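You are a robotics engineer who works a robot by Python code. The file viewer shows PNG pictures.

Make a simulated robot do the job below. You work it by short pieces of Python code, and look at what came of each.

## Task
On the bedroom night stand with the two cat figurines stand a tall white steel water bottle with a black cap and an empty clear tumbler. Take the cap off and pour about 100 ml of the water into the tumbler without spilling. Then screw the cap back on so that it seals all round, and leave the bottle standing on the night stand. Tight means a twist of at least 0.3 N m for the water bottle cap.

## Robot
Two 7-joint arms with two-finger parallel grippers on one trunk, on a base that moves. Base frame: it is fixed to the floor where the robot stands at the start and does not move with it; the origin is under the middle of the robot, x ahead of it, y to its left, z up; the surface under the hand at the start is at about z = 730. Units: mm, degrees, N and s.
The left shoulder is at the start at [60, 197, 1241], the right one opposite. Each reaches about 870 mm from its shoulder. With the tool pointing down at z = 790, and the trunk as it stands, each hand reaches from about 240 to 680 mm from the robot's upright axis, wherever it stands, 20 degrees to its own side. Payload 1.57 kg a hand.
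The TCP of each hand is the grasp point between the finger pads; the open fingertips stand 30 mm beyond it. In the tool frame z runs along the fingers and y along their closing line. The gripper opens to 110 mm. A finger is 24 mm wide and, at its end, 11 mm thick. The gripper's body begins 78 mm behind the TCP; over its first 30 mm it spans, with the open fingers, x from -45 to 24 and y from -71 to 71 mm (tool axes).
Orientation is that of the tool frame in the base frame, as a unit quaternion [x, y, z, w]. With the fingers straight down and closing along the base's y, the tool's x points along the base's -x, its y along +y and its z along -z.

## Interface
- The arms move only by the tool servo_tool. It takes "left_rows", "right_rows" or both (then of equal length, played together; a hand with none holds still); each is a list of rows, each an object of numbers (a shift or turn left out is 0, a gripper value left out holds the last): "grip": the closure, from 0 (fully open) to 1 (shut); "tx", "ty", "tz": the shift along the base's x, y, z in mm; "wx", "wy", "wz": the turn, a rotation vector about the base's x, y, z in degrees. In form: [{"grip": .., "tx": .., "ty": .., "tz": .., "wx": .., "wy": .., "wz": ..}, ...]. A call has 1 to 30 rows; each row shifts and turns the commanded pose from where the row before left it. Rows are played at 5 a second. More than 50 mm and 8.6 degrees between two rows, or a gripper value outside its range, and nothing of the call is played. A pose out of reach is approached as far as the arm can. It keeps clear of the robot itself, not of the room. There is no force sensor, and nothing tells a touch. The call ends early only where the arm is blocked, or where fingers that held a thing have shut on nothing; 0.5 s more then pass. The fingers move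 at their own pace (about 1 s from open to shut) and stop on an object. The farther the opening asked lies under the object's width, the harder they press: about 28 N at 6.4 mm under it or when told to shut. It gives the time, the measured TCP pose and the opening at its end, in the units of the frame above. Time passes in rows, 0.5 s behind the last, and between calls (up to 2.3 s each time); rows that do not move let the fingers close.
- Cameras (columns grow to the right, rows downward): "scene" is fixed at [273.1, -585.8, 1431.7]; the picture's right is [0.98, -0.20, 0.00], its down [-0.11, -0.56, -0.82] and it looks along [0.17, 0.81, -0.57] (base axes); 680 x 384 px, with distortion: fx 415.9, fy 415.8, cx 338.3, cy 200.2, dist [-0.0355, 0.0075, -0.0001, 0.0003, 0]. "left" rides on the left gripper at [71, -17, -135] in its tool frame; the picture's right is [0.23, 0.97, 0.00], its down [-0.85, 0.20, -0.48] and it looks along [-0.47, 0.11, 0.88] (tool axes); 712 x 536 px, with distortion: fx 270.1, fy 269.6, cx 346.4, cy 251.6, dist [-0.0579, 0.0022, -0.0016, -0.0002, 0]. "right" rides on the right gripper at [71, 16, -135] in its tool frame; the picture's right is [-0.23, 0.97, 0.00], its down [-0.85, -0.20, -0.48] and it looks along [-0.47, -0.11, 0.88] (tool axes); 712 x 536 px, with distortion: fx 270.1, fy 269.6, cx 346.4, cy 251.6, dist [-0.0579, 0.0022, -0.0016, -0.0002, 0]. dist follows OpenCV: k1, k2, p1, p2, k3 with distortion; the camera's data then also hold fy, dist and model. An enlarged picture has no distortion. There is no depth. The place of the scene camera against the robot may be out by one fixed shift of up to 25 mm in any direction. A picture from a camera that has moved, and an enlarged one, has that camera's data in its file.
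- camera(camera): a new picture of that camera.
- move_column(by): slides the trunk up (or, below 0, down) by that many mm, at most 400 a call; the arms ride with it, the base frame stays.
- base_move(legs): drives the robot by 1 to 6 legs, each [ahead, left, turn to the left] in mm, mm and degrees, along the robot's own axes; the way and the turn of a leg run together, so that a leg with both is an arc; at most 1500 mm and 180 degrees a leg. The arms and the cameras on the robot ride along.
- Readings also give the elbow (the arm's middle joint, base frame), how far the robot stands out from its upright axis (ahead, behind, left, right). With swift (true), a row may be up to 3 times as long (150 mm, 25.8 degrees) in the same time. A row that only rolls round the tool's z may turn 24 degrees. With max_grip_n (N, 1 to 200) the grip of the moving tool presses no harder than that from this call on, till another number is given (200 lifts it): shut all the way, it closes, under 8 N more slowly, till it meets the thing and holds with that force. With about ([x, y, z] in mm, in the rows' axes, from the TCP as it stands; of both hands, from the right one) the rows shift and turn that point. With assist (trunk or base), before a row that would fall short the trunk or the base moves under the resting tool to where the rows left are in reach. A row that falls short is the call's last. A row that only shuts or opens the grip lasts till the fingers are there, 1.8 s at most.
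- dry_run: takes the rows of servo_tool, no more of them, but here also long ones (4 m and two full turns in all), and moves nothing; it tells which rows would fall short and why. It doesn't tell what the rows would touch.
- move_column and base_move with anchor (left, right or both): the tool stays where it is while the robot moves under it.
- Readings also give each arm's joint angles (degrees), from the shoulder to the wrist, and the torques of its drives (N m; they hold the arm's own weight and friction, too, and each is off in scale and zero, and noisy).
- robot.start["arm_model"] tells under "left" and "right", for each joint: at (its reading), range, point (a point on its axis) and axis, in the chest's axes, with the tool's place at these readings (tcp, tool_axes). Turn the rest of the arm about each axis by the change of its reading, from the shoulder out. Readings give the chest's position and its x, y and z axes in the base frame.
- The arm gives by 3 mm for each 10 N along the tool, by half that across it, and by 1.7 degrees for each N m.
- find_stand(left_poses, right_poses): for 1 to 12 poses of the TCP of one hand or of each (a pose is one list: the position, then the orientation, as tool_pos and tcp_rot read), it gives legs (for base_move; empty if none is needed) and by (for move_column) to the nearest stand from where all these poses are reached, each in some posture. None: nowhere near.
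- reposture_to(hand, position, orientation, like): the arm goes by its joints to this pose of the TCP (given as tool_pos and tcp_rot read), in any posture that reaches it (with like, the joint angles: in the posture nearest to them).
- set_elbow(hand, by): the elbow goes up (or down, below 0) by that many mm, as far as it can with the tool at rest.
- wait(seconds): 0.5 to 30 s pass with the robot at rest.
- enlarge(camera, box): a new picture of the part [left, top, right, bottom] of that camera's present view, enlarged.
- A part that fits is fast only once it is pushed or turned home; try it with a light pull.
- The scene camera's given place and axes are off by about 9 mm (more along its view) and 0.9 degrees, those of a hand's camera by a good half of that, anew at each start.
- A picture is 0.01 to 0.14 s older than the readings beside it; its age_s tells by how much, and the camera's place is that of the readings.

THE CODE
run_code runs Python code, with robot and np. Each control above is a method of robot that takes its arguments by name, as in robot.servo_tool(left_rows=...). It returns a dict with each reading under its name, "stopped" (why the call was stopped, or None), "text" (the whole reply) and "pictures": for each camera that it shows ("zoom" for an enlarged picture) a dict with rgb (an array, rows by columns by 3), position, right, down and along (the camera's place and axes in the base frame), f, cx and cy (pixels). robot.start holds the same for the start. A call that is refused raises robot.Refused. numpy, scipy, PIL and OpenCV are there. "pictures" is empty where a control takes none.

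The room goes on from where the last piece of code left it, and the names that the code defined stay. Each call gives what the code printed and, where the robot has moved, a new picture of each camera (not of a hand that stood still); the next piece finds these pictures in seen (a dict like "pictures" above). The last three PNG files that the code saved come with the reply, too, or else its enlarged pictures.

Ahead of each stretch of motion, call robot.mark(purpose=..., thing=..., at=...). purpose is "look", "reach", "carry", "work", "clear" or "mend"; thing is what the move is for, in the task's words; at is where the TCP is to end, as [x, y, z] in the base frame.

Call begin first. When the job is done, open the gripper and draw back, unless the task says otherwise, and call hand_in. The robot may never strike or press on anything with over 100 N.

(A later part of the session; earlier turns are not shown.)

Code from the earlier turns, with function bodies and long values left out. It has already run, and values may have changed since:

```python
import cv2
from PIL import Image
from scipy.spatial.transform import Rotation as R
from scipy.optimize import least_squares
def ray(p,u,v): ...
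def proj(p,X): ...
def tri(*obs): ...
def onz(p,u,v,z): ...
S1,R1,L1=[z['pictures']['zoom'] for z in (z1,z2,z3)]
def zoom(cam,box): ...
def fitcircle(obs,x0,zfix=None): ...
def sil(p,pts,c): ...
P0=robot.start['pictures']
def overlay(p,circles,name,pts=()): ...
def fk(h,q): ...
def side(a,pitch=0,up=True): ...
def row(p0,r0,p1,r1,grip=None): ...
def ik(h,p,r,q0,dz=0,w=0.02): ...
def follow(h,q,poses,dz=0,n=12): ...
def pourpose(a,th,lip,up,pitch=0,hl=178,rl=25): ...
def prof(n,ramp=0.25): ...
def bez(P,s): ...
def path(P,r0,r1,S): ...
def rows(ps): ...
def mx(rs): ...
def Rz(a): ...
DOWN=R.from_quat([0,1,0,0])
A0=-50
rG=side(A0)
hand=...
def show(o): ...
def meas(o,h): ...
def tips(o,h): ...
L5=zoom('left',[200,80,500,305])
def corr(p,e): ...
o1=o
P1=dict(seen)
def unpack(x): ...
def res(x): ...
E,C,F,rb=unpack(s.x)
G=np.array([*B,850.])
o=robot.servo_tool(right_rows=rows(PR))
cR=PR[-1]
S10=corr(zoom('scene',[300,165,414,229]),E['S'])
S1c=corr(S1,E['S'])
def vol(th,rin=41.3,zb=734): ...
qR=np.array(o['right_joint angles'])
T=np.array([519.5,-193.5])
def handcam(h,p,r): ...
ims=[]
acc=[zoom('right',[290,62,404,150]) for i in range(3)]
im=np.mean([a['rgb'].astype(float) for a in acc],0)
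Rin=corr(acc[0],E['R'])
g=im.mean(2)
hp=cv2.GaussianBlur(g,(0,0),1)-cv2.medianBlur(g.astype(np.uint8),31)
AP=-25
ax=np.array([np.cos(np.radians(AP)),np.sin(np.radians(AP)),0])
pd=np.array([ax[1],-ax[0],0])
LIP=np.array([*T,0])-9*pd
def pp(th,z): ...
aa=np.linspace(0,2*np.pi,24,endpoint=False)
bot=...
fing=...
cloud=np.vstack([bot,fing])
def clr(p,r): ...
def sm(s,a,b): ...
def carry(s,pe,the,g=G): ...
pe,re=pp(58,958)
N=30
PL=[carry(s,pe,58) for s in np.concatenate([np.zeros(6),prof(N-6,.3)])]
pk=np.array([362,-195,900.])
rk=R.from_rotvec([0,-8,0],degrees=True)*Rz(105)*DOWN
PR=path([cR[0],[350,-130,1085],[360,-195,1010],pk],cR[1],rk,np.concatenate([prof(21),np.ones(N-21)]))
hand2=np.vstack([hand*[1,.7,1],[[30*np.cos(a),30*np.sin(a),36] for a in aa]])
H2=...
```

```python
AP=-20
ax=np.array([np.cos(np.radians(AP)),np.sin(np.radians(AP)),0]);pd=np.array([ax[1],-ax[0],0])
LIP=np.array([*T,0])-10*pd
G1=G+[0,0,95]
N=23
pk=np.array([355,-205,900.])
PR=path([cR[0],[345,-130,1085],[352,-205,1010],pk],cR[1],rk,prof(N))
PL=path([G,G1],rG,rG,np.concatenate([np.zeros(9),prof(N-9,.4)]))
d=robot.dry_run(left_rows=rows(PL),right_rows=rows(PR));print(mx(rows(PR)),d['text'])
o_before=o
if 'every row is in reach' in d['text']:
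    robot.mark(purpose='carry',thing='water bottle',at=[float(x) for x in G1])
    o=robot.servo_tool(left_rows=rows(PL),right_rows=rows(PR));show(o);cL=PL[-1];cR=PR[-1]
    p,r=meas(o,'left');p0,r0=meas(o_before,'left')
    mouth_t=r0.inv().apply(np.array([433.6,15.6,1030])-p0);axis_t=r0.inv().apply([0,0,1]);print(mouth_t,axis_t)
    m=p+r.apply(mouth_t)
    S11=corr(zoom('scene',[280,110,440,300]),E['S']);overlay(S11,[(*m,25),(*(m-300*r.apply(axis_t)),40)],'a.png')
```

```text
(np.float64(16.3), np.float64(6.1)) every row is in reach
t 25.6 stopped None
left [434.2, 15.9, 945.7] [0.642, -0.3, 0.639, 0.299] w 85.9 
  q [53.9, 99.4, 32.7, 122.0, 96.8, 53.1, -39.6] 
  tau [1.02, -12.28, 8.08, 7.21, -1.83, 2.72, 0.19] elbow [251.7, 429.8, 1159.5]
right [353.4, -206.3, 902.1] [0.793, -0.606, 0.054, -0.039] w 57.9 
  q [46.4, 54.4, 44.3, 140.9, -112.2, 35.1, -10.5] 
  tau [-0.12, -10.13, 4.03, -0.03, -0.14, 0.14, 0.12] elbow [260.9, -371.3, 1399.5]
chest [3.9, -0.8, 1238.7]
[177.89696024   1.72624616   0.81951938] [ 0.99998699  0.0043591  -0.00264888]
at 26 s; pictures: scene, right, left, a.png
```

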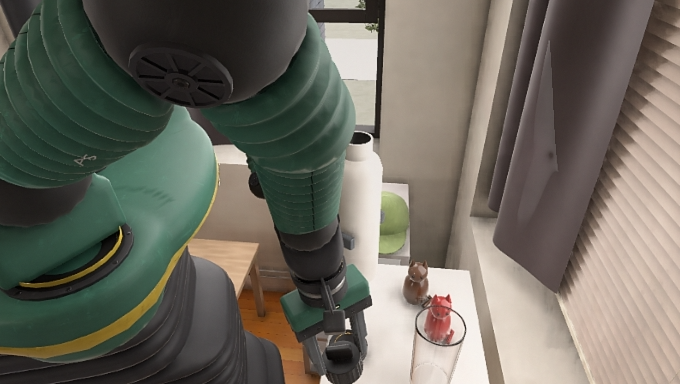

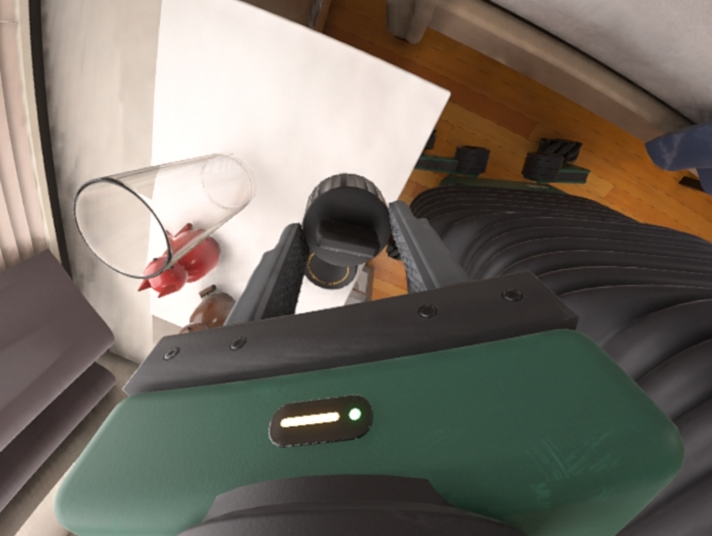

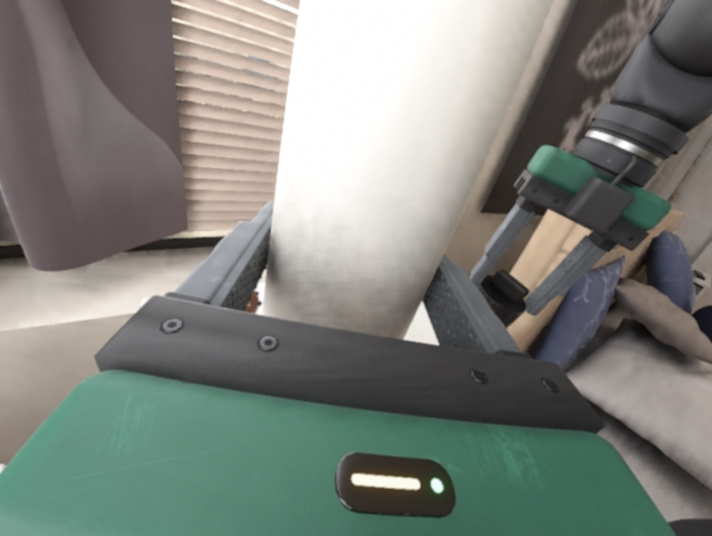

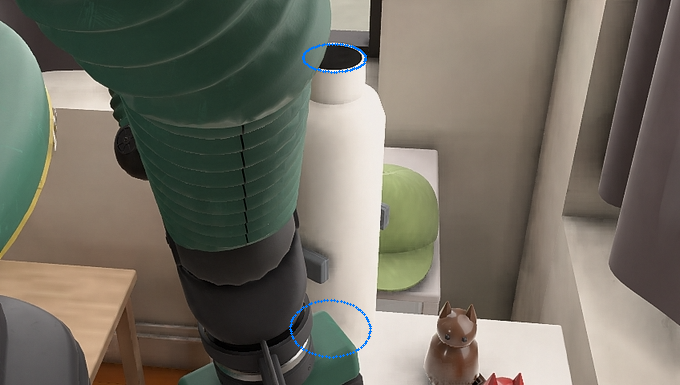

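```python
def jz(h,q):
    q=np.array(q,float);return np.array([(fk(h,q+np.eye(7)[i]*.01)[0][2]-fk(h,q)[0][2])/np.radians(.01)/1000 for i in range(7)])
for oo in(o1,o):print((np.array(oo['left_joint torques'])/jz('left',oo['left_joint angles']))[1:6].round(1))
RB=[60,130,280,295]
R12=corr(zoom('right',RB),E['R']);overlay(R12,[(*T,889,39.7),(*T,740,31.4)],'a.png')
def carry(s,pe,the,g=G1):
    p=bez([g,g+[0,0,50],[g[0]+85,g[1]-25,pe[2]+62],pe],s)
    a=A0+(AP-A0)*sm(s,0,1);th=the*(.55*s+.45*s*s)
    a_=np.radians(a);return p,R.from_rotvec(np.array([np.cos(a_),np.sin(a_),0])*np.radians(th))*side(a)
pe,re=pp(70,954)
PL=[carry(s,pe,70) for s in prof(26,.35)]
H2=cR[0]+cR[1].apply(hand2)
for (p,r) in PL[::2]:
    H=p+r.apply(np.vstack([cloud,hand]))
    print(p.round(0),clr(p,r),'hands',np.linalg.norm(H[:,None]-H2[None],axis=2).min().round(0),(p+r.apply([178,25,0])).round(0))
print(mx(rows(PL)),robot.dry_run(left_rows=rows(PL))['text'])
```

```text
[151.    7.7  19.7   5.4   5.3]
[169.3  20.1  31.8  14.8  14.5]
[435.  16. 945.] ([np.float64(56.0), np.float64(107.0), np.float64(141.0)], np.float64(823.0)) hands 105.0 [ 416.    0. 1123.]
[435.  16. 948.] ([np.float64(55.0), np.float64(106.0), np.float64(141.0)], np.float64(825.0)) hands 105.0 [ 4.140e+02 -1.000e+00  1.125e+03]
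[436.  16. 955.] ([np.float64(52.0), np.float64(105.0), np.float64(141.0)], np.float64(831.0)) hands 103.0 [ 411.   -6. 1131.]
[440.  15. 965.] ([np.float64(43.0), np.float64(100.0), np.float64(141.0)], np.float64(839.0)) hands 102.0 [ 407.  -15. 1139.]
[449.  12. 975.] ([np.float64(32.0), np.float64(94.0), np.float64(140.0)], np.float64(847.0)) hands 102.0 [ 406.  -29. 1145.]
[461.   9. 984.] ([np.float64(26.0), np.float64(89.0), np.float64(137.0)], np.float64(855.0)) hands 106.0 [ 410.  -48. 1147.]
[477.   5. 990.] ([np.float64(24.0), np.float64(87.0), np.float64(129.0)], np.float64(860.0)) hands 116.0 [ 420.  -70. 1143.]
[495.   0. 992.] ([np.float64(22.0), np.float64(90.0), np.float64(121.0)], np.float64(865.0)) hands 110.0 [ 434.  -95. 1132.]
[514.  -5. 991.] ([np.float64(22.0), np.float64(94.0), np.float64(117.0)], np.float64(868.0)) hands 105.0 [ 452. -120. 1114.]
[535.  -9. 985.] ([np.float64(27.0), np.float64(93.0), np.float64(110.0)], np.float64(870.0)) hands 104.0 [ 474. -144. 1088.]
[554. -14. 976.] ([np.float64(38.0), np.float64(80.0), np.float64(108.0)], np.float64(871.0)) hands 89.0 [ 495. -163. 1055.]
[570. -17. 966.] ([np.float64(43.0), np.float64(70.0), np.float64(88.0)], np.float64(871.0)) hands 83.0 [ 511. -176. 1024.]
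[580. -18. 957.] ([np.float64(36.0), np.float64(61.0), np.float64(72.0)], np.float64(871.0)) hands 87.0 [ 520. -182. 1000.]
[583. -19. 954.] ([np.float64(32.0), np.float64(57.0), np.float64(66.0)], np.float64(868.0)) hands 90.0 [ 523. -184.  991.]
(np.float64(11.1), np.float64(4.7)) every row is in reach
at 26 s; pictures: scene, a.png
```

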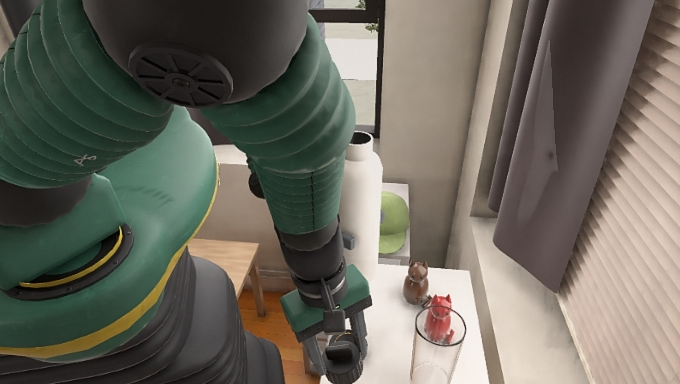

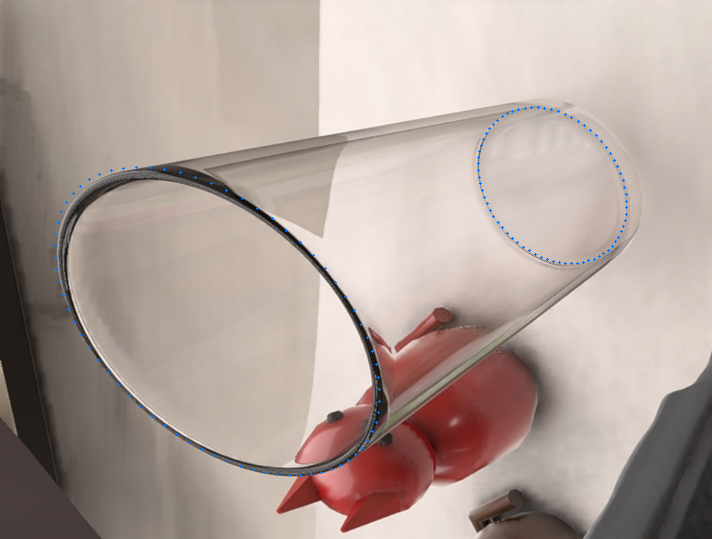

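```python
robot.mark(purpose='carry',thing='water bottle',at=[float(x) for x in pe])
o=robot.servo_tool(left_rows=rows(PL));show(o);cL=PL[-1];TH=70
def state(o):
    p,r=meas(o,'left');m=p+r.apply(mouth_t);a=r.apply(axis_t);d=np.array([0,0,-1.])+a*a[2];d/=np.linalg.norm(d)
    return np.degrees(np.arccos(a[2])),m+22.6*d,m,a,d
def ring(o,r_=24.9):
    th,l,m,a,d=state(o);e=np.cross(a,d);return [m+r_*(d*np.cos(t)+e*np.sin(t)) for t in np.linspace(0,2*np.pi,8,endpoint=False)]
print(state(o)[:2])
S13=corr(zoom('scene',[380,200,540,330]),E['S']);overlay(S13,[(*T,889,39.7)],'a.png',ring(o));
```

```text
t 31.9 stopped None
left [582.6, -17.9, 956.1] [0.503, -0.5, 0.64, -0.297] w 85.9 
  q [26.8, 102.1, 46.8, 107.0, 141.9, 77.4, -123.4] 
  tau [0.16, -17.14, 9.23, 2.74, -2.81, 2.08, -0.05] elbow [339.1, 311.2, 1152.7]
right [352.3, -207.8, 900.8] [0.793, -0.606, 0.054, -0.039] w 57.9 
  q [46.5, 54.6, 44.3, 140.9, -112.5, 35.2, -10.4] 
  tau [0.26, -10.75, 3.78, -0.18, -0.08, 0.09, 0.1] elbow [260.9, -371.3, 1399.5]
chest [5.0, -1.1, 1240.9]
(np.float64(69.97214946533586), array([ 523.9200015 , -182.99579137,  994.89455512]))
at 32 s; pictures: scene, left, a.png
```

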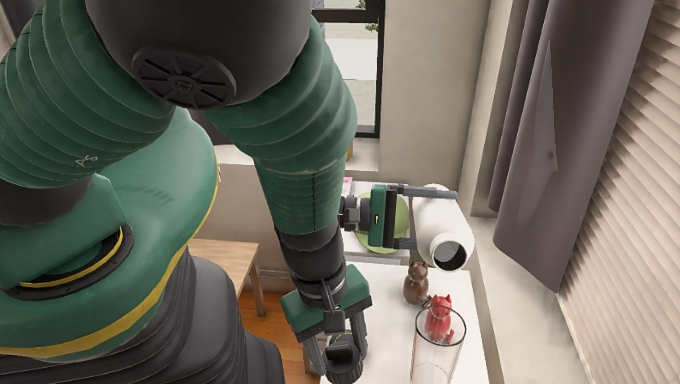

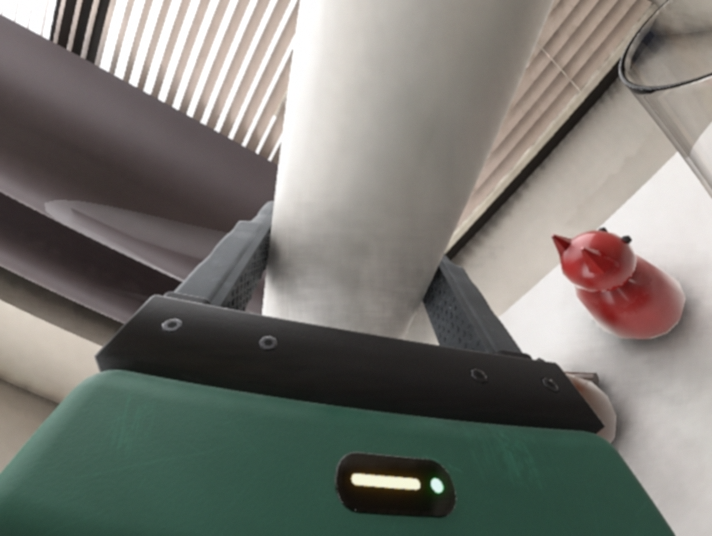

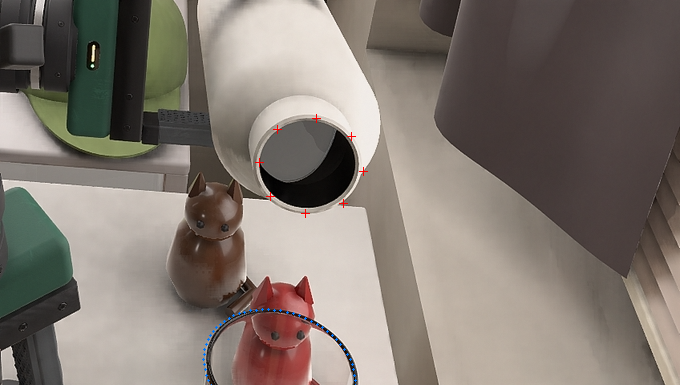

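```python
def mouthzoom(o,name='a.png'):
    th,l,m,a,d=state(o);u,v=proj(corr(P0['scene'],E['S']),m)[0]
    p=corr(zoom('scene',[int(u-57),int(v-32),int(u+57),int(v+32)]),E['S'])
    im=(255*(p['rgb']/255.)**.55).astype(np.uint8)
    im=cv2.resize(im,None,fx=2.5,fy=2.5,interpolation=cv2.INTER_CUBIC)
    for s_ in(0,10,20,30):
        uu,vv=proj(p,l-a*s_)[0]*2.5;cv2.drawMarker(im,(int(uu),int(vv)),(255,0,0),cv2.MARKER_CROSS,7,1)
    im=im[130:900,450:1250]
    Image.fromarray(im).save(name);return p
M0=mouthzoom(o)
TB=[160,138,280,228];SB=[378,320,492,384]
RT0=corr(zoom('right',TB),E['R']);ST0=corr(zoom('scene',SB),E['S'])
Image.fromarray(RT0['rgb']).save('b.png');Image.fromarray(ST0['rgb']).save('c.png')
```

```text
at 32 s; pictures: a.png, b.png, c.png
```

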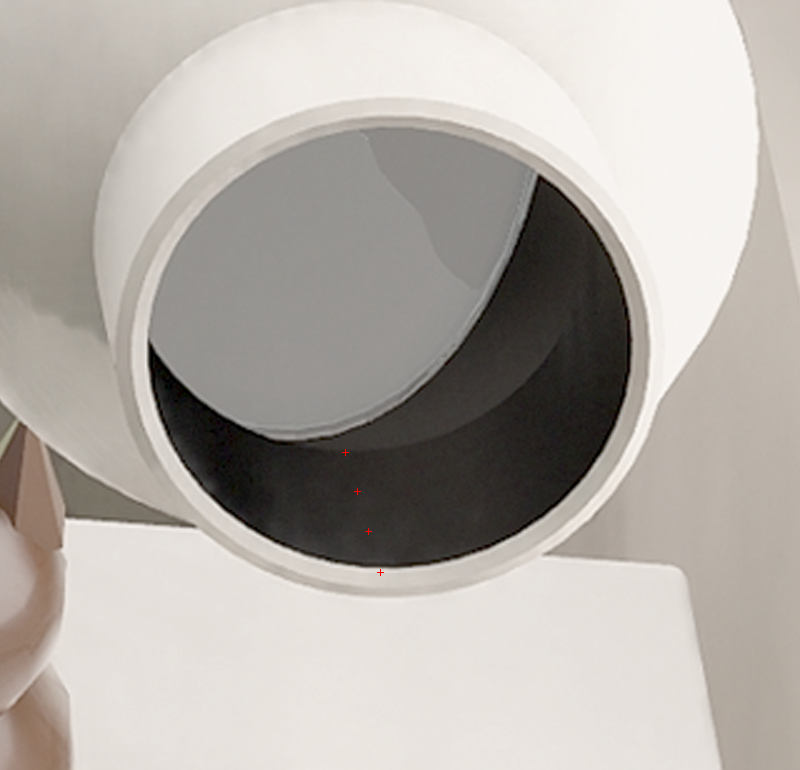

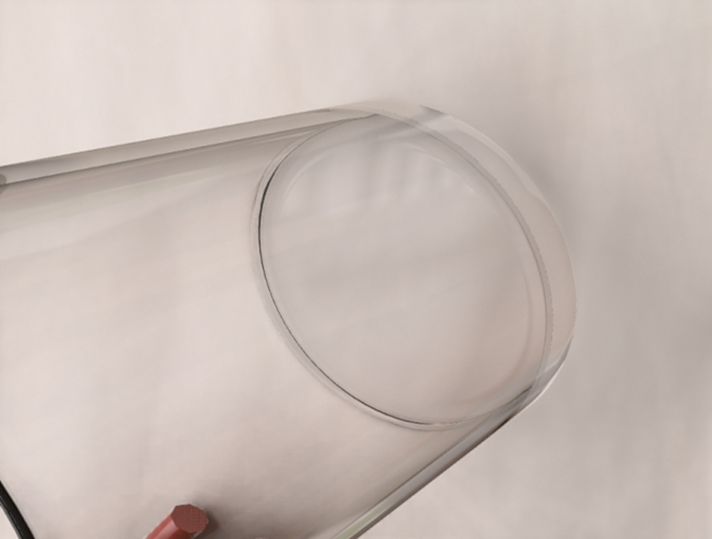

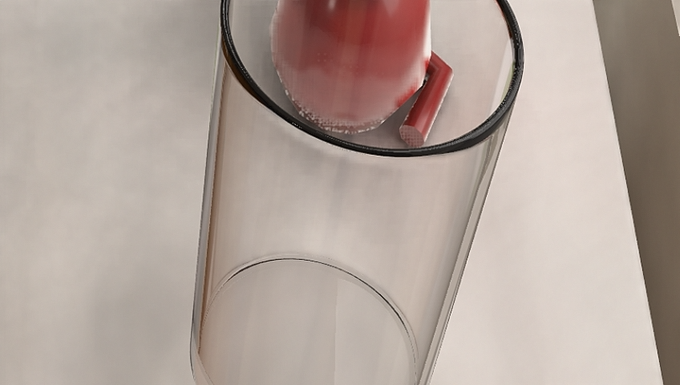

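```python
silp=[(424,188),(432,194),(440,202),(449,215),(458,231),(465,246),(470,260),(473,275),(475,292),(475,330),(475,380)]
c0=fitcircle([(S10,[(330,83),(421,128),(335,178),(400,160),(390,96),(285,168),(285,92)])],[435,16,1030,25],zfix=1030)[0];print(c0)
zs_=np.arange(940,1004,3.)
rs_=np.array([min(np.hypot(*(onz(S10,u,v,z)[:2]-c0[:2])) for u,v in silp) for z in zs_])
print(list(zip(zs_,rs_.round(1))))
def rprof(z,wall):
    return np.where(z>1000,22.6,np.maximum(22.6,np.interp(z,zs_,np.minimum(rs_,43.6))-wall))
def hit(p,o,u,v,wall):
    th,l,m,a,d=state(o);oo,dd=ray(p,u,v)
    t0=((m-oo)@a)/(dd@a);t=t0+np.arange(0,150,.1);P=oo+t[:,None]*dd
    z=1030+(P-m)@a;rr=np.linalg.norm(P-m-np.outer(z-1030,a),axis=1)
    i=np.argmax((rr>rprof(z,wall))&(z<1000));return P[i][2]-l[2],z[i]
def vol2(th,dz,wall):
    zs=np.arange(730+wall+2,1030,.5)+.25;r=rprof(zs,wall);t=np.radians(th)
    x0=22.6-(1030-zs)/np.tan(t)-dz/np.sin(t);c=np.clip(x0/r,-1,1);return (r*r*(np.arccos(c)-c*np.sqrt(1-c*c))).sum()/2000
from scipy.optimize import brentq
for wall in(2.3,4.5):
    hs=[hit(M0,o,(u+6+450)/2.5,(v+5+130)/2.5,wall) for u,v in[(320,437),(400,404),(460,346),(505,273),(530,205)]]
    dz=np.mean([h[0] for h in hs]);V=vol2(70,dz,wall)
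    print(wall,np.round(hs,1).tolist(),V,[round(brentq(lambda t:vol2(t,0,wall)-V+x,50,95),1) for x in(0,50,100)])
```

```text
[ 433.5   15.  1030.    25.3]
[(np.float64(940.0), np.float64(45.3)), (np.float64(943.0), np.float64(45.4)), (np.float64(946.0), np.float64(46.0)), (np.float64(949.0), np.float64(46.4)), (np.float64(952.0), np.float64(45.5)), (np.float64(955.0), np.float64(44.8)), (np.float64(958.0), np.float64(44.5)), (np.float64(961.0), np.float64(44.5)), (np.float64(964.0), np.float64(44.9)), (np.float64(967.0), np.float64(44.7)), (np.float64(970.0), np.float64(44.0)), (np.float64(973.0), np.float64(43.7)), (np.float64(976.0), np.float64(43.3)), (np.float64(979.0), np.float64(42.7)), (np.float64(982.0), np.float64(41.8)), (np.float64(985.0), np.float64(40.7)), (np.float64(988.0), np.float64(39.3)), (np.float64(991.0), np.float64(37.9)), (np.float64(994.0), np.float64(36.3)), (np.float64(997.0), np.float64(33.5)), (np.float64(1000.0), np.float64(31.1)), (np.float64(1003.0), np.float64(29.1))]
2.3 [[-43.8, 952.6], [-43.8, 946.4], [-43.8, 936.5], [-43.6, 924.5], [-43.7, 912.7]] 566.8833789912716 [84.3, 85.1, 85.9]
4.5 [[-40.0, 957.8], [-40.2, 951.5], [-40.1, 941.8], [-39.7, 930.0], [-39.6, 918.6]] 550.7095935932 [83.3, 84.2, 85.1]
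at 32 s; pictures: none, as the robot has not moved
```

```python
for th in(82.5,85,88):print(th,clr(*pp(th,932)))
PL=[pp(70+12.5*s,954-22*s) for s in prof(12,.45)]
print([clr(*p)[0][0] for p in PL])
robot.mark(purpose='work',thing='pour water into the tumbler',at=[float(x) for x in PL[-1][0]])
o=robot.servo_tool(left_rows=rows(PL));show(o);cL=PL[-1];TH=82.5
print(state(o)[:2]);M1=mouthzoom(o)
Image.fromarray(robot.camera(camera='right')['pictures']['right']['rgb']).save('b.png')
```

```text
82.5 ([np.float64(21.0), np.float64(45.0), np.float64(22.0)], np.float64(852.0))
85 ([np.float64(21.0), np.float64(45.0), np.float64(17.0)], np.float64(853.0))
88 ([np.float64(21.0), np.float64(42.0), np.float64(13.0)], np.float64(855.0))
[np.float64(32.0), np.float64(32.0), np.float64(32.0), np.float64(31.0), np.float64(31.0), np.float64(31.0), np.float64(31.0), np.float64(28.0), np.float64(26.0), np.float64(23.0), np.float64(22.0), np.float64(21.0), np.float64(21.0)]
t 34.9 stopped None
left [582.8, -14.7, 934.0] [0.444, -0.551, 0.604, -0.367] w 85.9 
  q [23.4, 102.0, 42.6, 103.1, 141.8, 79.6, -130.7] 
  tau [1.01, -18.55, 8.85, 2.58, -2.59, 2.23, 0.23] elbow [343.0, 292.3, 1152.0]
right [352.3, -207.9, 900.8] [0.793, -0.606, 0.054, -0.04] w 57.9 
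  q [46.5, 54.6, 44.3, 140.9, -112.5, 35.2, -10.4] 
  tau [0.32, -10.52, 3.82, -0.17, -0.06, 0.08, 0.09] elbow [260.9, -371.3, 1399.5]
chest [5.0, -1.3, 1240.9]
(np.float64(82.67100135508905), array([ 522.6413294 , -183.77175503,  933.33459997]))
at 36 s; pictures: scene, left, a.png, b.png
```

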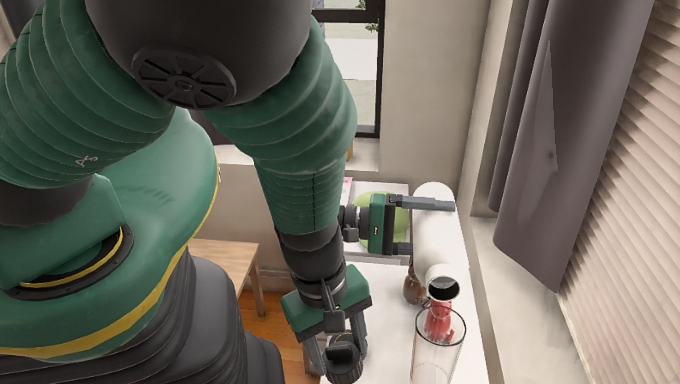

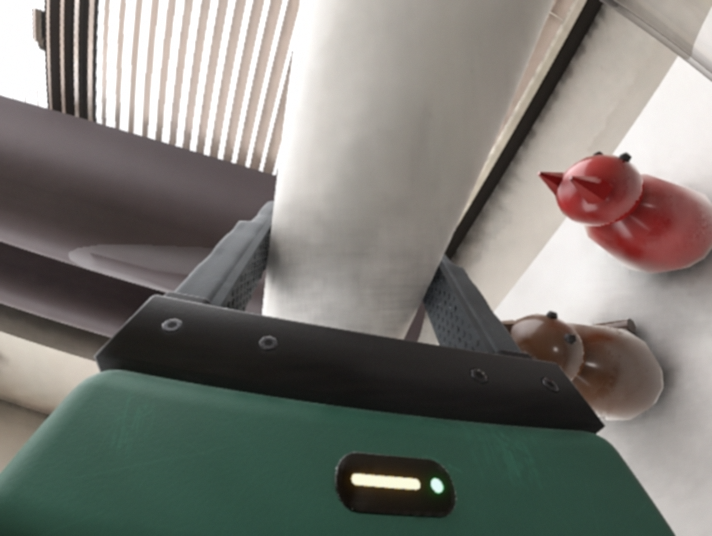

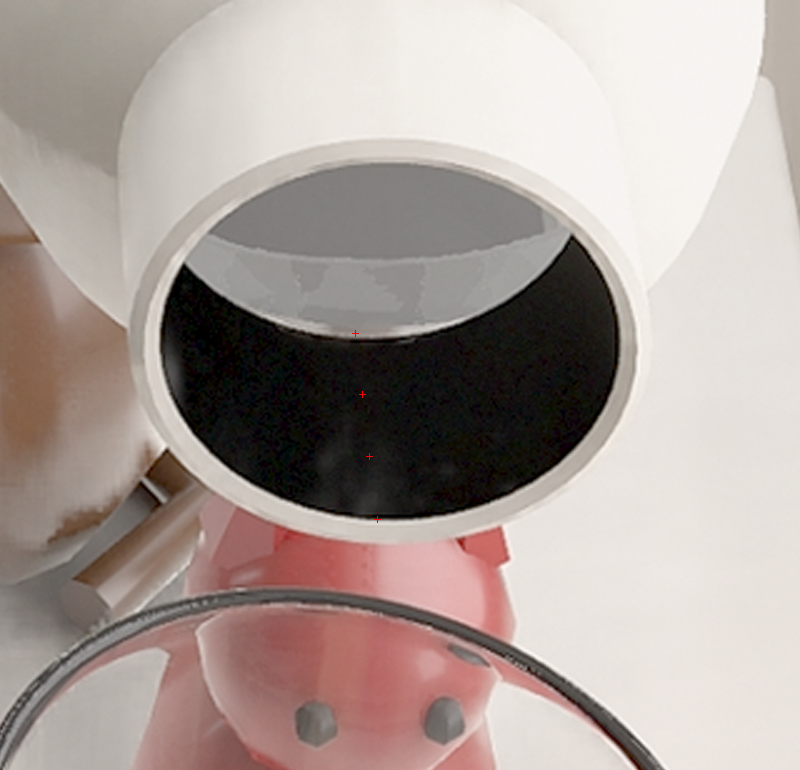

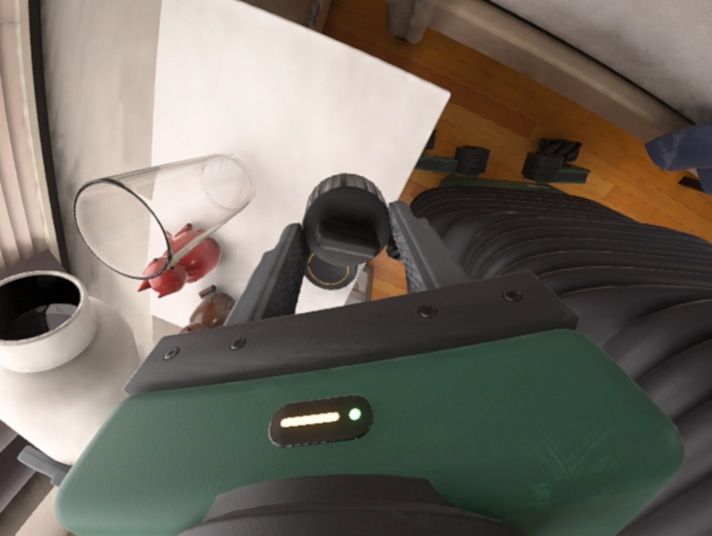

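```python
M2=mouthzoom(o)
R14=corr(zoom('right',[0,170,270,375]),E['R']);overlay(R14,[(*T,889,39.7)],'b.png',ring(o)+[state(o)[1],[*state(o)[1][:2],889]]);
z=robot.enlarge(camera='right',box=TB);print(z['text']);RT1=corr(z['pictures']['zoom'],E['R']);Image.fromarray(RT1['rgb']).save('c.png')
```

```text
5.60 times; it has an f, cx and cy of its own
at 36 s; pictures: a.png, b.png, c.png
```

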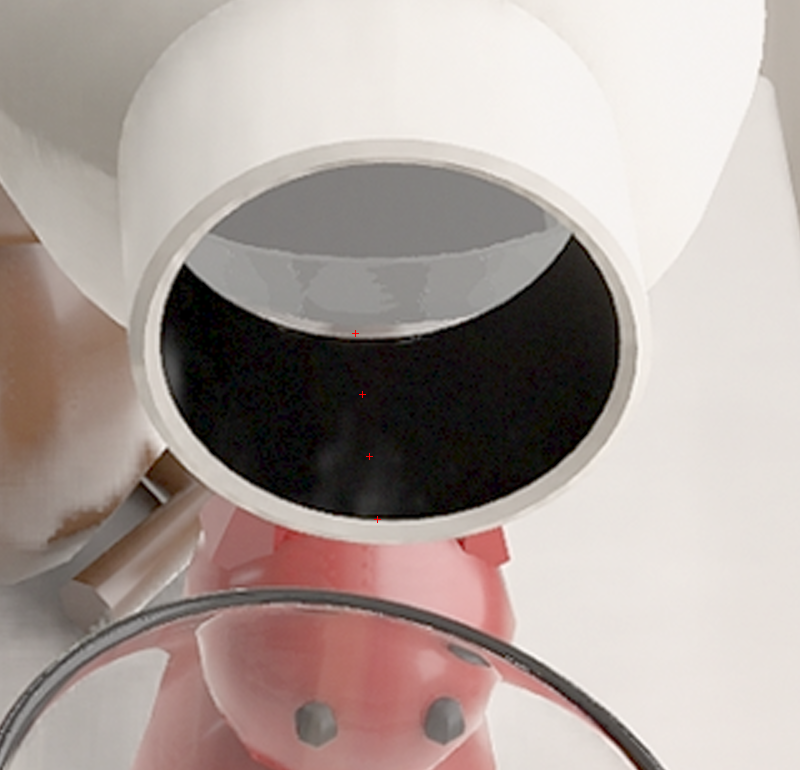

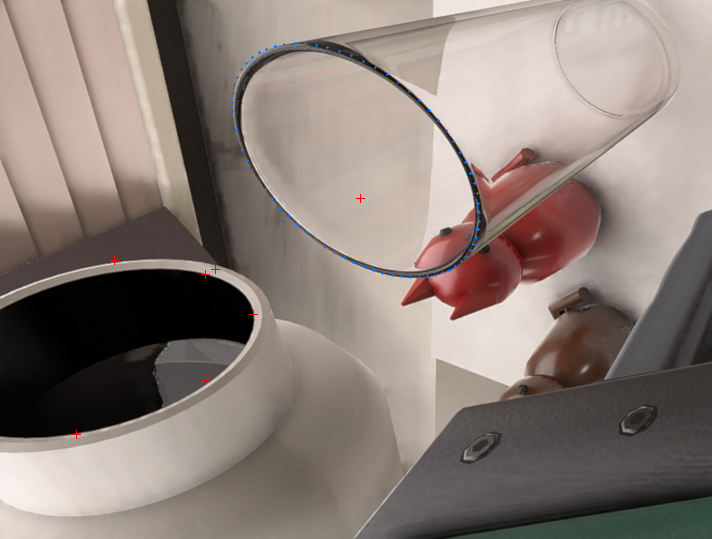

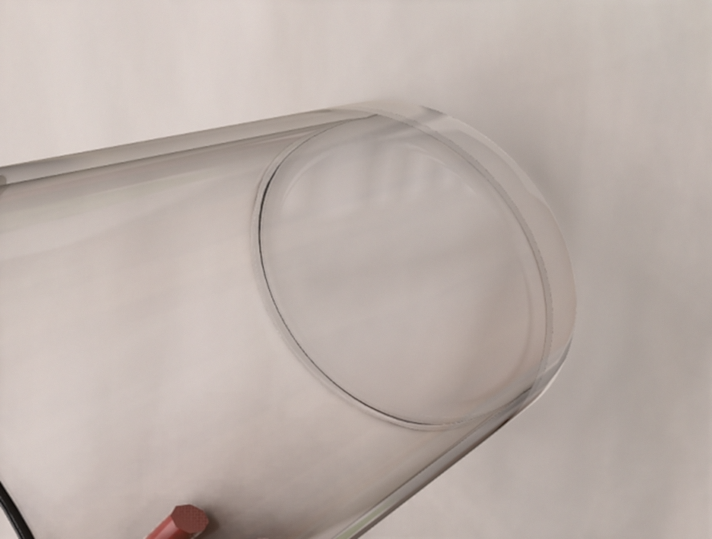

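```python
L0=LIP.copy();PL=[]
for s in prof(8,.45):
    LIP=L0+8*pd*min(1,s*1.6);PL.append(pp(82.5+3.2*s,932-1*s))
print(clr(*PL[-1]))
robot.mark(purpose='work',thing='pour water into the tumbler',at=[float(x) for x in PL[-1][0]])
o=robot.servo_tool(left_rows=rows(PL));cL=PL[-1];TH=85.7
print(o['time'],state(o)[:2])
def look():
    global RT,ST
    RT=corr(zoom('right',TB),E['R']);ST=corr(zoom('scene',[380,270,500,384]),E['S'])
    Rw=zoom('right',[0,140,280,350])
    Image.fromarray(RT['rgb']).save('a.png');Image.fromarray(ST['rgb']).save('b.png');Image.fromarray(Rw['rgb']).save('c.png')
look()
```

```text
([np.float64(20.0), np.float64(40.0), np.float64(12.0)], np.float64(853.0))
38.0 (np.float64(85.86774690356131), array([ 519.70298973, -192.06453291,  922.4275367 ]))
at 40 s; pictures: scene, left, a.png, b.png, c.png
```

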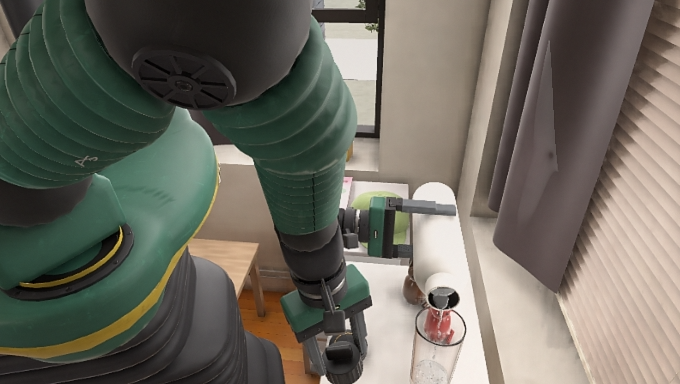

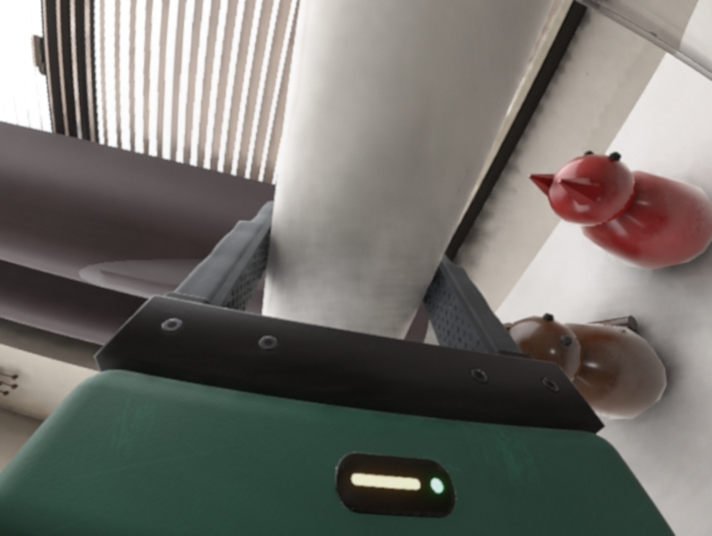

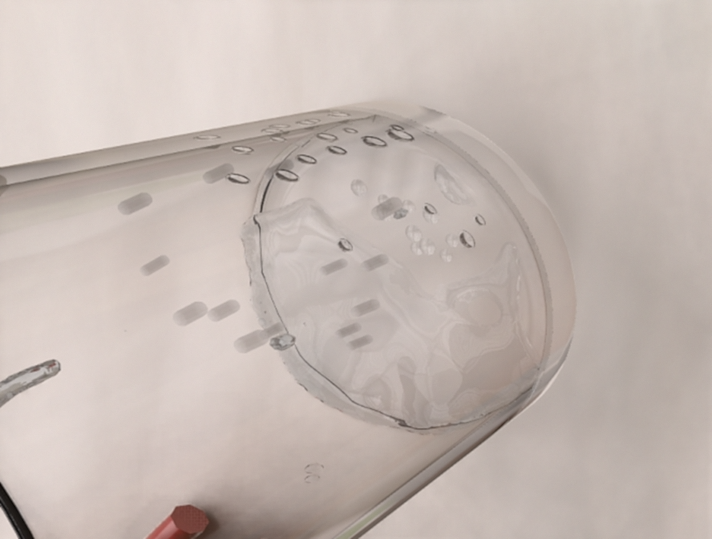

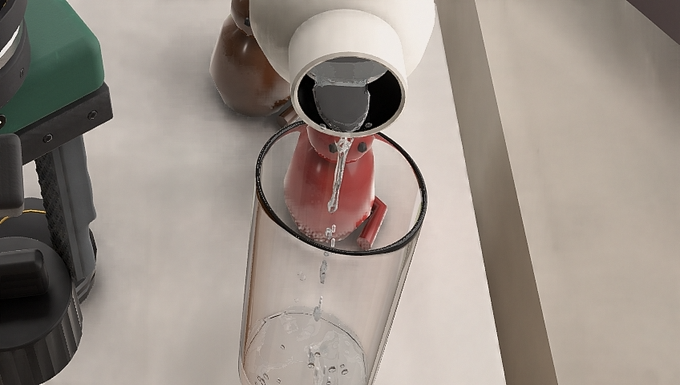

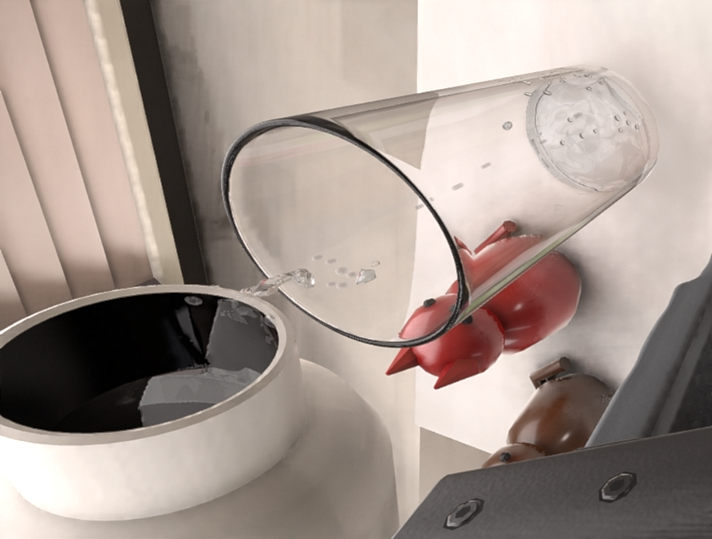

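```python
print('outer',sil(RT1,[(20,163),(150,139),(320,107),(345,536),(450,460),(530,402)],T))
print('outer S',sil(ST0,[(215,80),(203,220),(191,345),(512,115),(478,225),(440,350)],T))
rgR=(RT1,[(259,240),(268,180),(300,145),(375,115),(280,320),(330,383),(420,424),(545,335),(530,245),(480,170)])
rgS=(ST0,[(290,258),(235,273),(205,315),(350,273),(400,318),(415,360)])
print('floor ring',fitcircle([rgR,rgS],[520,-194,740,31]))
def look(levels=(755,770),cols=None):
    global RT,ST
    z=robot.enlarge(camera='right',box=TB);RT=corr(z['pictures']['zoom'],E['R']);ST=corr(zoom('scene',[380,270,500,384]),E['S'])
    Image.fromarray(np.hstack([RT['rgb'],overlay(RT,[(*T,z_,32+.034*(z_-740)) for z_ in levels],None)])).save('a.png')
    Image.fromarray(np.hstack([ST['rgb'][:,170:510],overlay(ST,[(*T,z_,32+.034*(z_-740)) for z_ in levels],None)[:,170:510]])).resize((1360,770)).save('b.png')
look()
```

```text
outer [(37.3, 821.1), (36.5, 792.2), (35.1, 743.1), (-36.1, 804.9), (-35.5, 766.3), (-34.9, 729.9)]
outer S [(-36.7, 855.3), (-34.4, 791.5), (-32.4, 728.4), (41.2, 875.3), (39.8, 826.1), (38.2, 764.7)]
floor ring (array([ 523.2, -191.4,  733.7,   32.4]), np.float64(0.42))
at 43 s; pictures: a.png, b.png
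```

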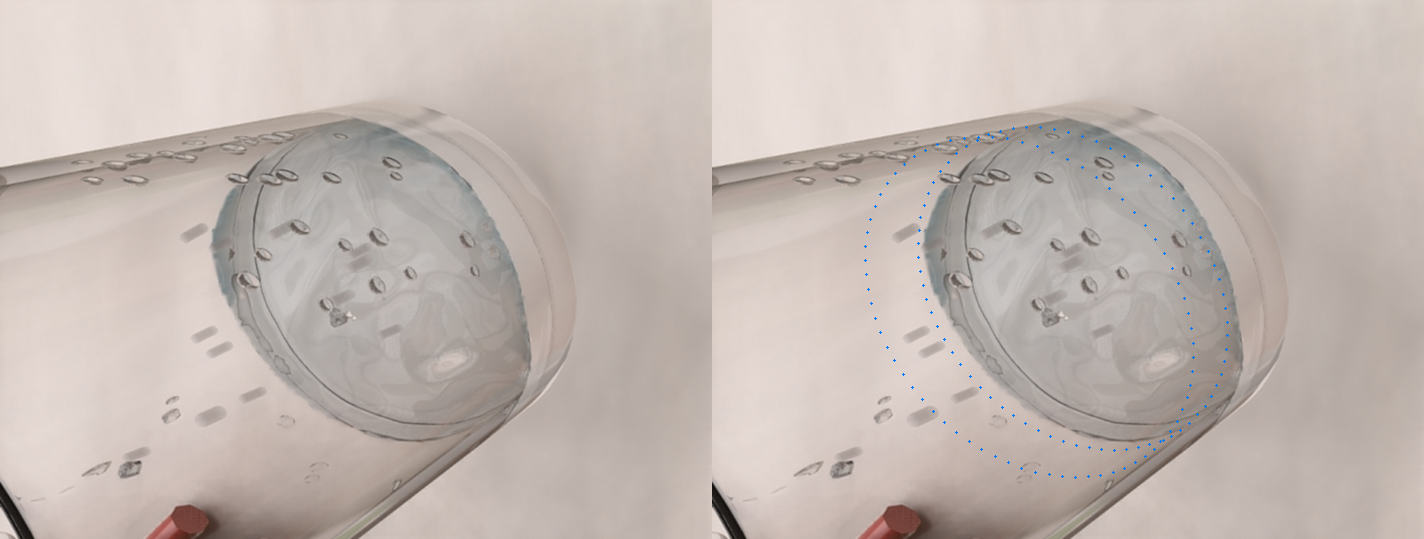

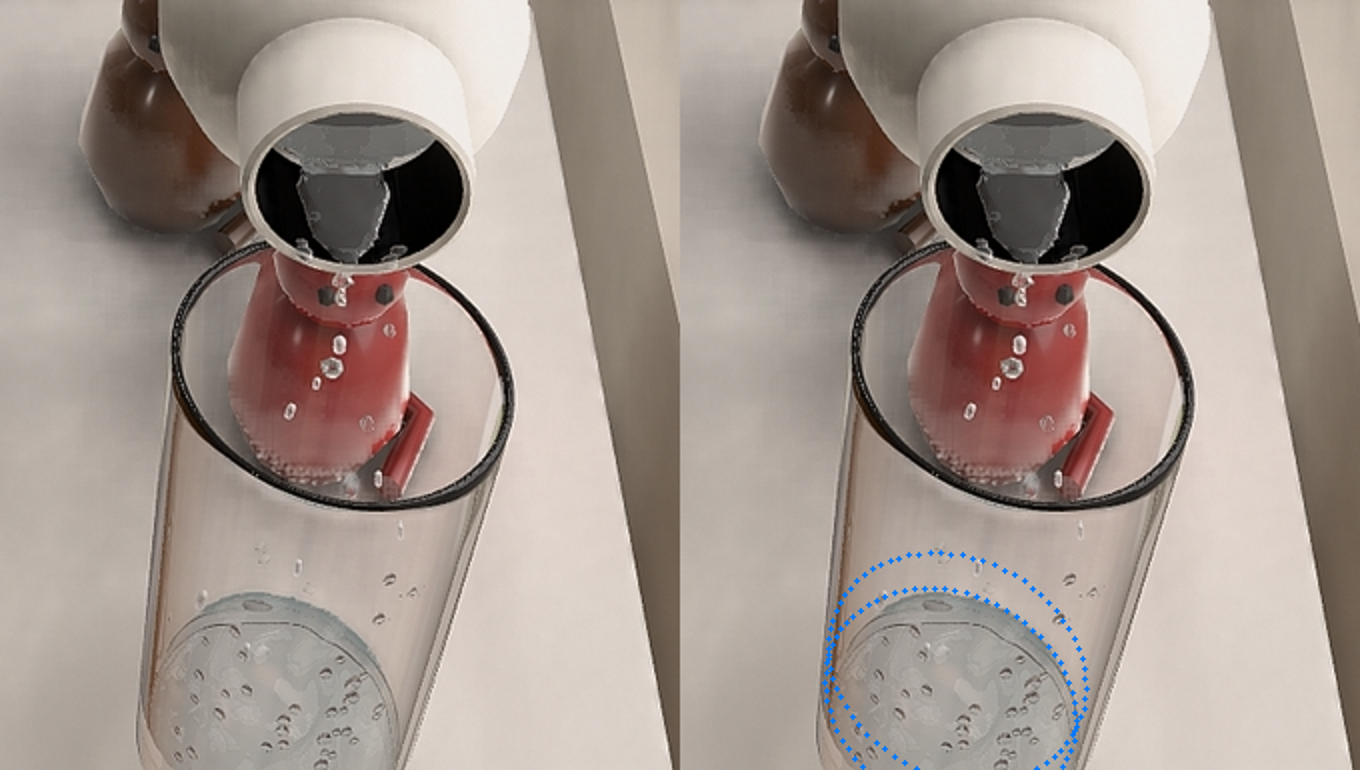

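```python
def ringz(p,pts,c=None):
    c=T if c is None else c
    v=c-p['position'][:2];n=np.array([v[1],-v[0]])/np.linalg.norm(v)
    rr=[ray(p,u,v_) for u,v_ in pts]
    def res(x):
        return [np.hypot(*((oo+d*(x[0]-oo[2])/d[2])[:2]-c-n*x[2]))-x[1] for oo,d in rr]
    s=least_squares(res,[750,32,0],loss='soft_l1',f_scale=.5);return s.x.round(1)
def level(p):
    im=cv2.GaussianBlur(p['rgb'].astype(float),(0,0),2);m=((im[...,0]-im[...,2])/im.mean(2)<0.045).astype(np.uint8)
    m=cv2.morphologyEx(m,cv2.MORPH_OPEN,np.ones((7,7),np.uint8))
    cs,_=cv2.findContours(m,cv2.RETR_EXTERNAL,cv2.CHAIN_APPROX_NONE);c=max(cs,key=cv2.contourArea)[::10,0]
    return ringz(p,c)
print('floor',ringz(*rgR),'level',level(RT))
PL=[pp(85.7+.75*s,931) for s in (0,.25,.75,1)]
o=robot.servo_tool(left_rows=rows(PL));cL=PL[-1];TH=86.45
print(o['time'],state(o)[:2])
look();print(level(RT))
```

```text
floor [ 7.40e+02  3.18e+01 -6.00e-01] level [751.4  36.  -20.7]
47.1 (np.float64(86.53713845000773), array([ 520.50823672, -191.34288797,  921.93947759]))
[ 7.629e+02  2.230e+01 -5.000e-01]
at 48 s; pictures: scene, a.png, b.png
```

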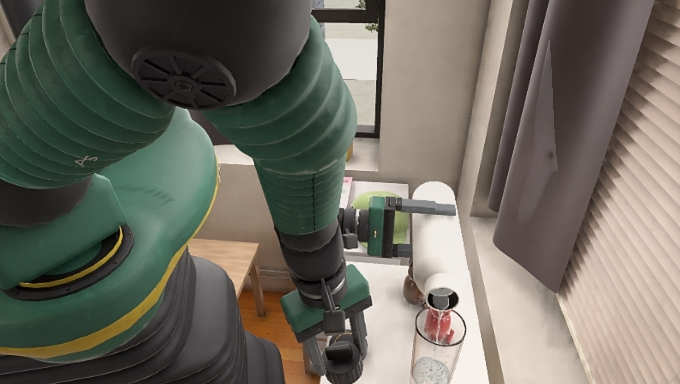

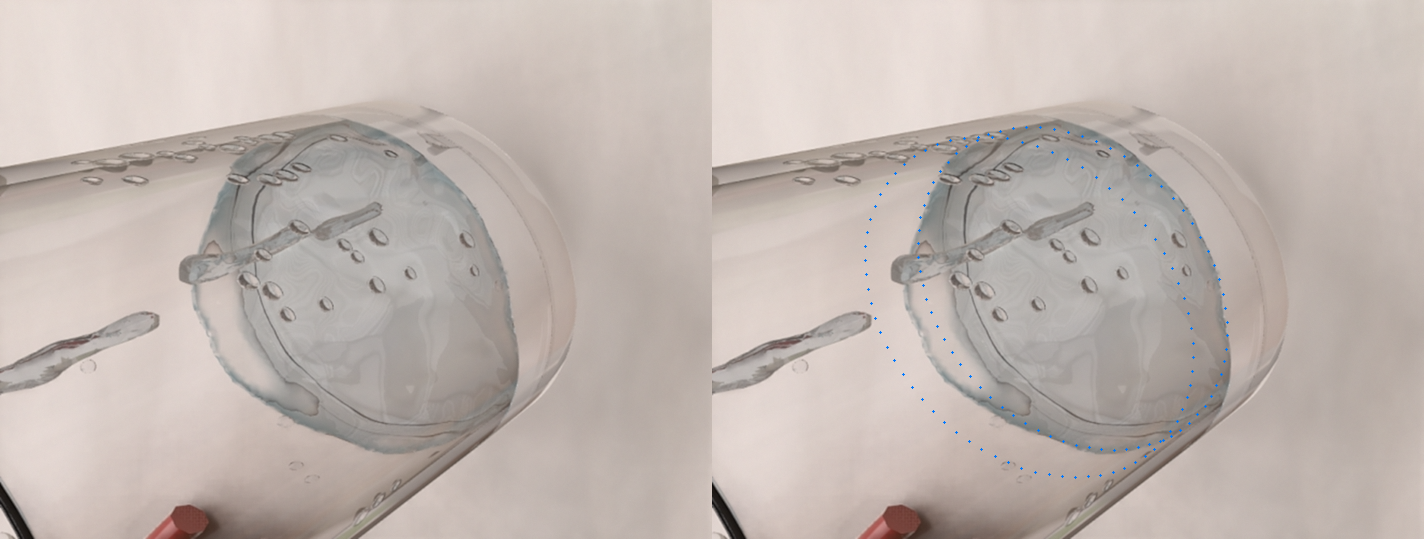

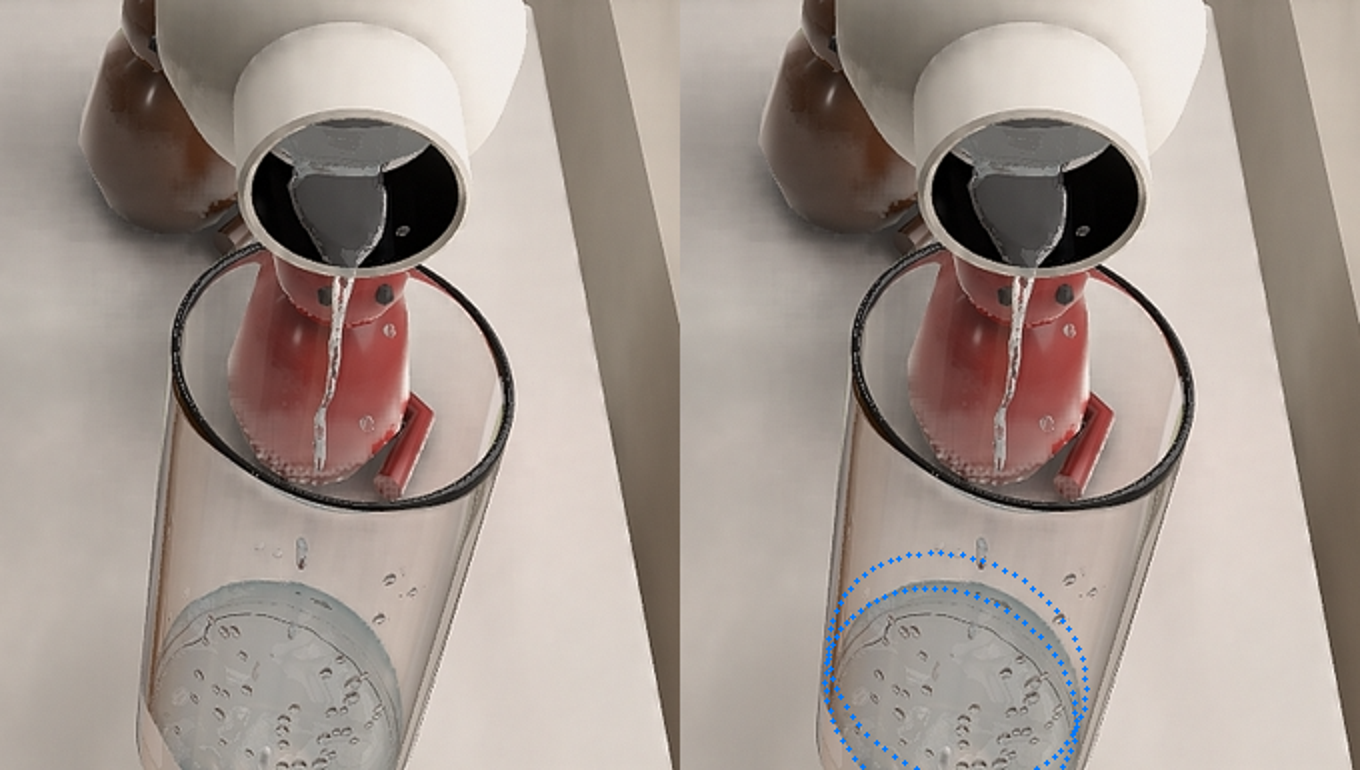

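```python
def level(p,dbg=False):
    def ch(p):
        im=cv2.GaussianBlur(p['rgb'].astype(float),(0,0),2);return (im[...,0]-(im[...,1]+im[...,2])/2)/im.mean(2)
    d=ch(RT1)-ch(p);d-=np.median(d[:,600:]);m=(d>0.03).astype(np.uint8)
    m=cv2.morphologyEx(m,cv2.MORPH_OPEN,cv2.getStructuringElement(cv2.MORPH_ELLIPSE,(31,31)))
    cs,_=cv2.findContours(m,cv2.RETR_EXTERNAL,cv2.CHAIN_APPROX_NONE);c=max(cs,key=cv2.contourArea)[::10,0]
    x=ringz(p,c);h=x[0]-740;return x.tolist(),round(np.pi*(32.2+.017*h)**2*h/1000)
print(level(RT))
o=robot.wait(seconds=1.5);print(o['time'],state(o)[:2])
look();print(level(RT))
```

```text
([756.8, 27.4, -3.9], 56)
53.2 (np.float64(86.58430434676534), array([ 521.04448578, -191.42264179,  921.89050355]))
([762.9, 33.4, -0.6], 76)
at 55 s; pictures: scene, a.png, b.png
```

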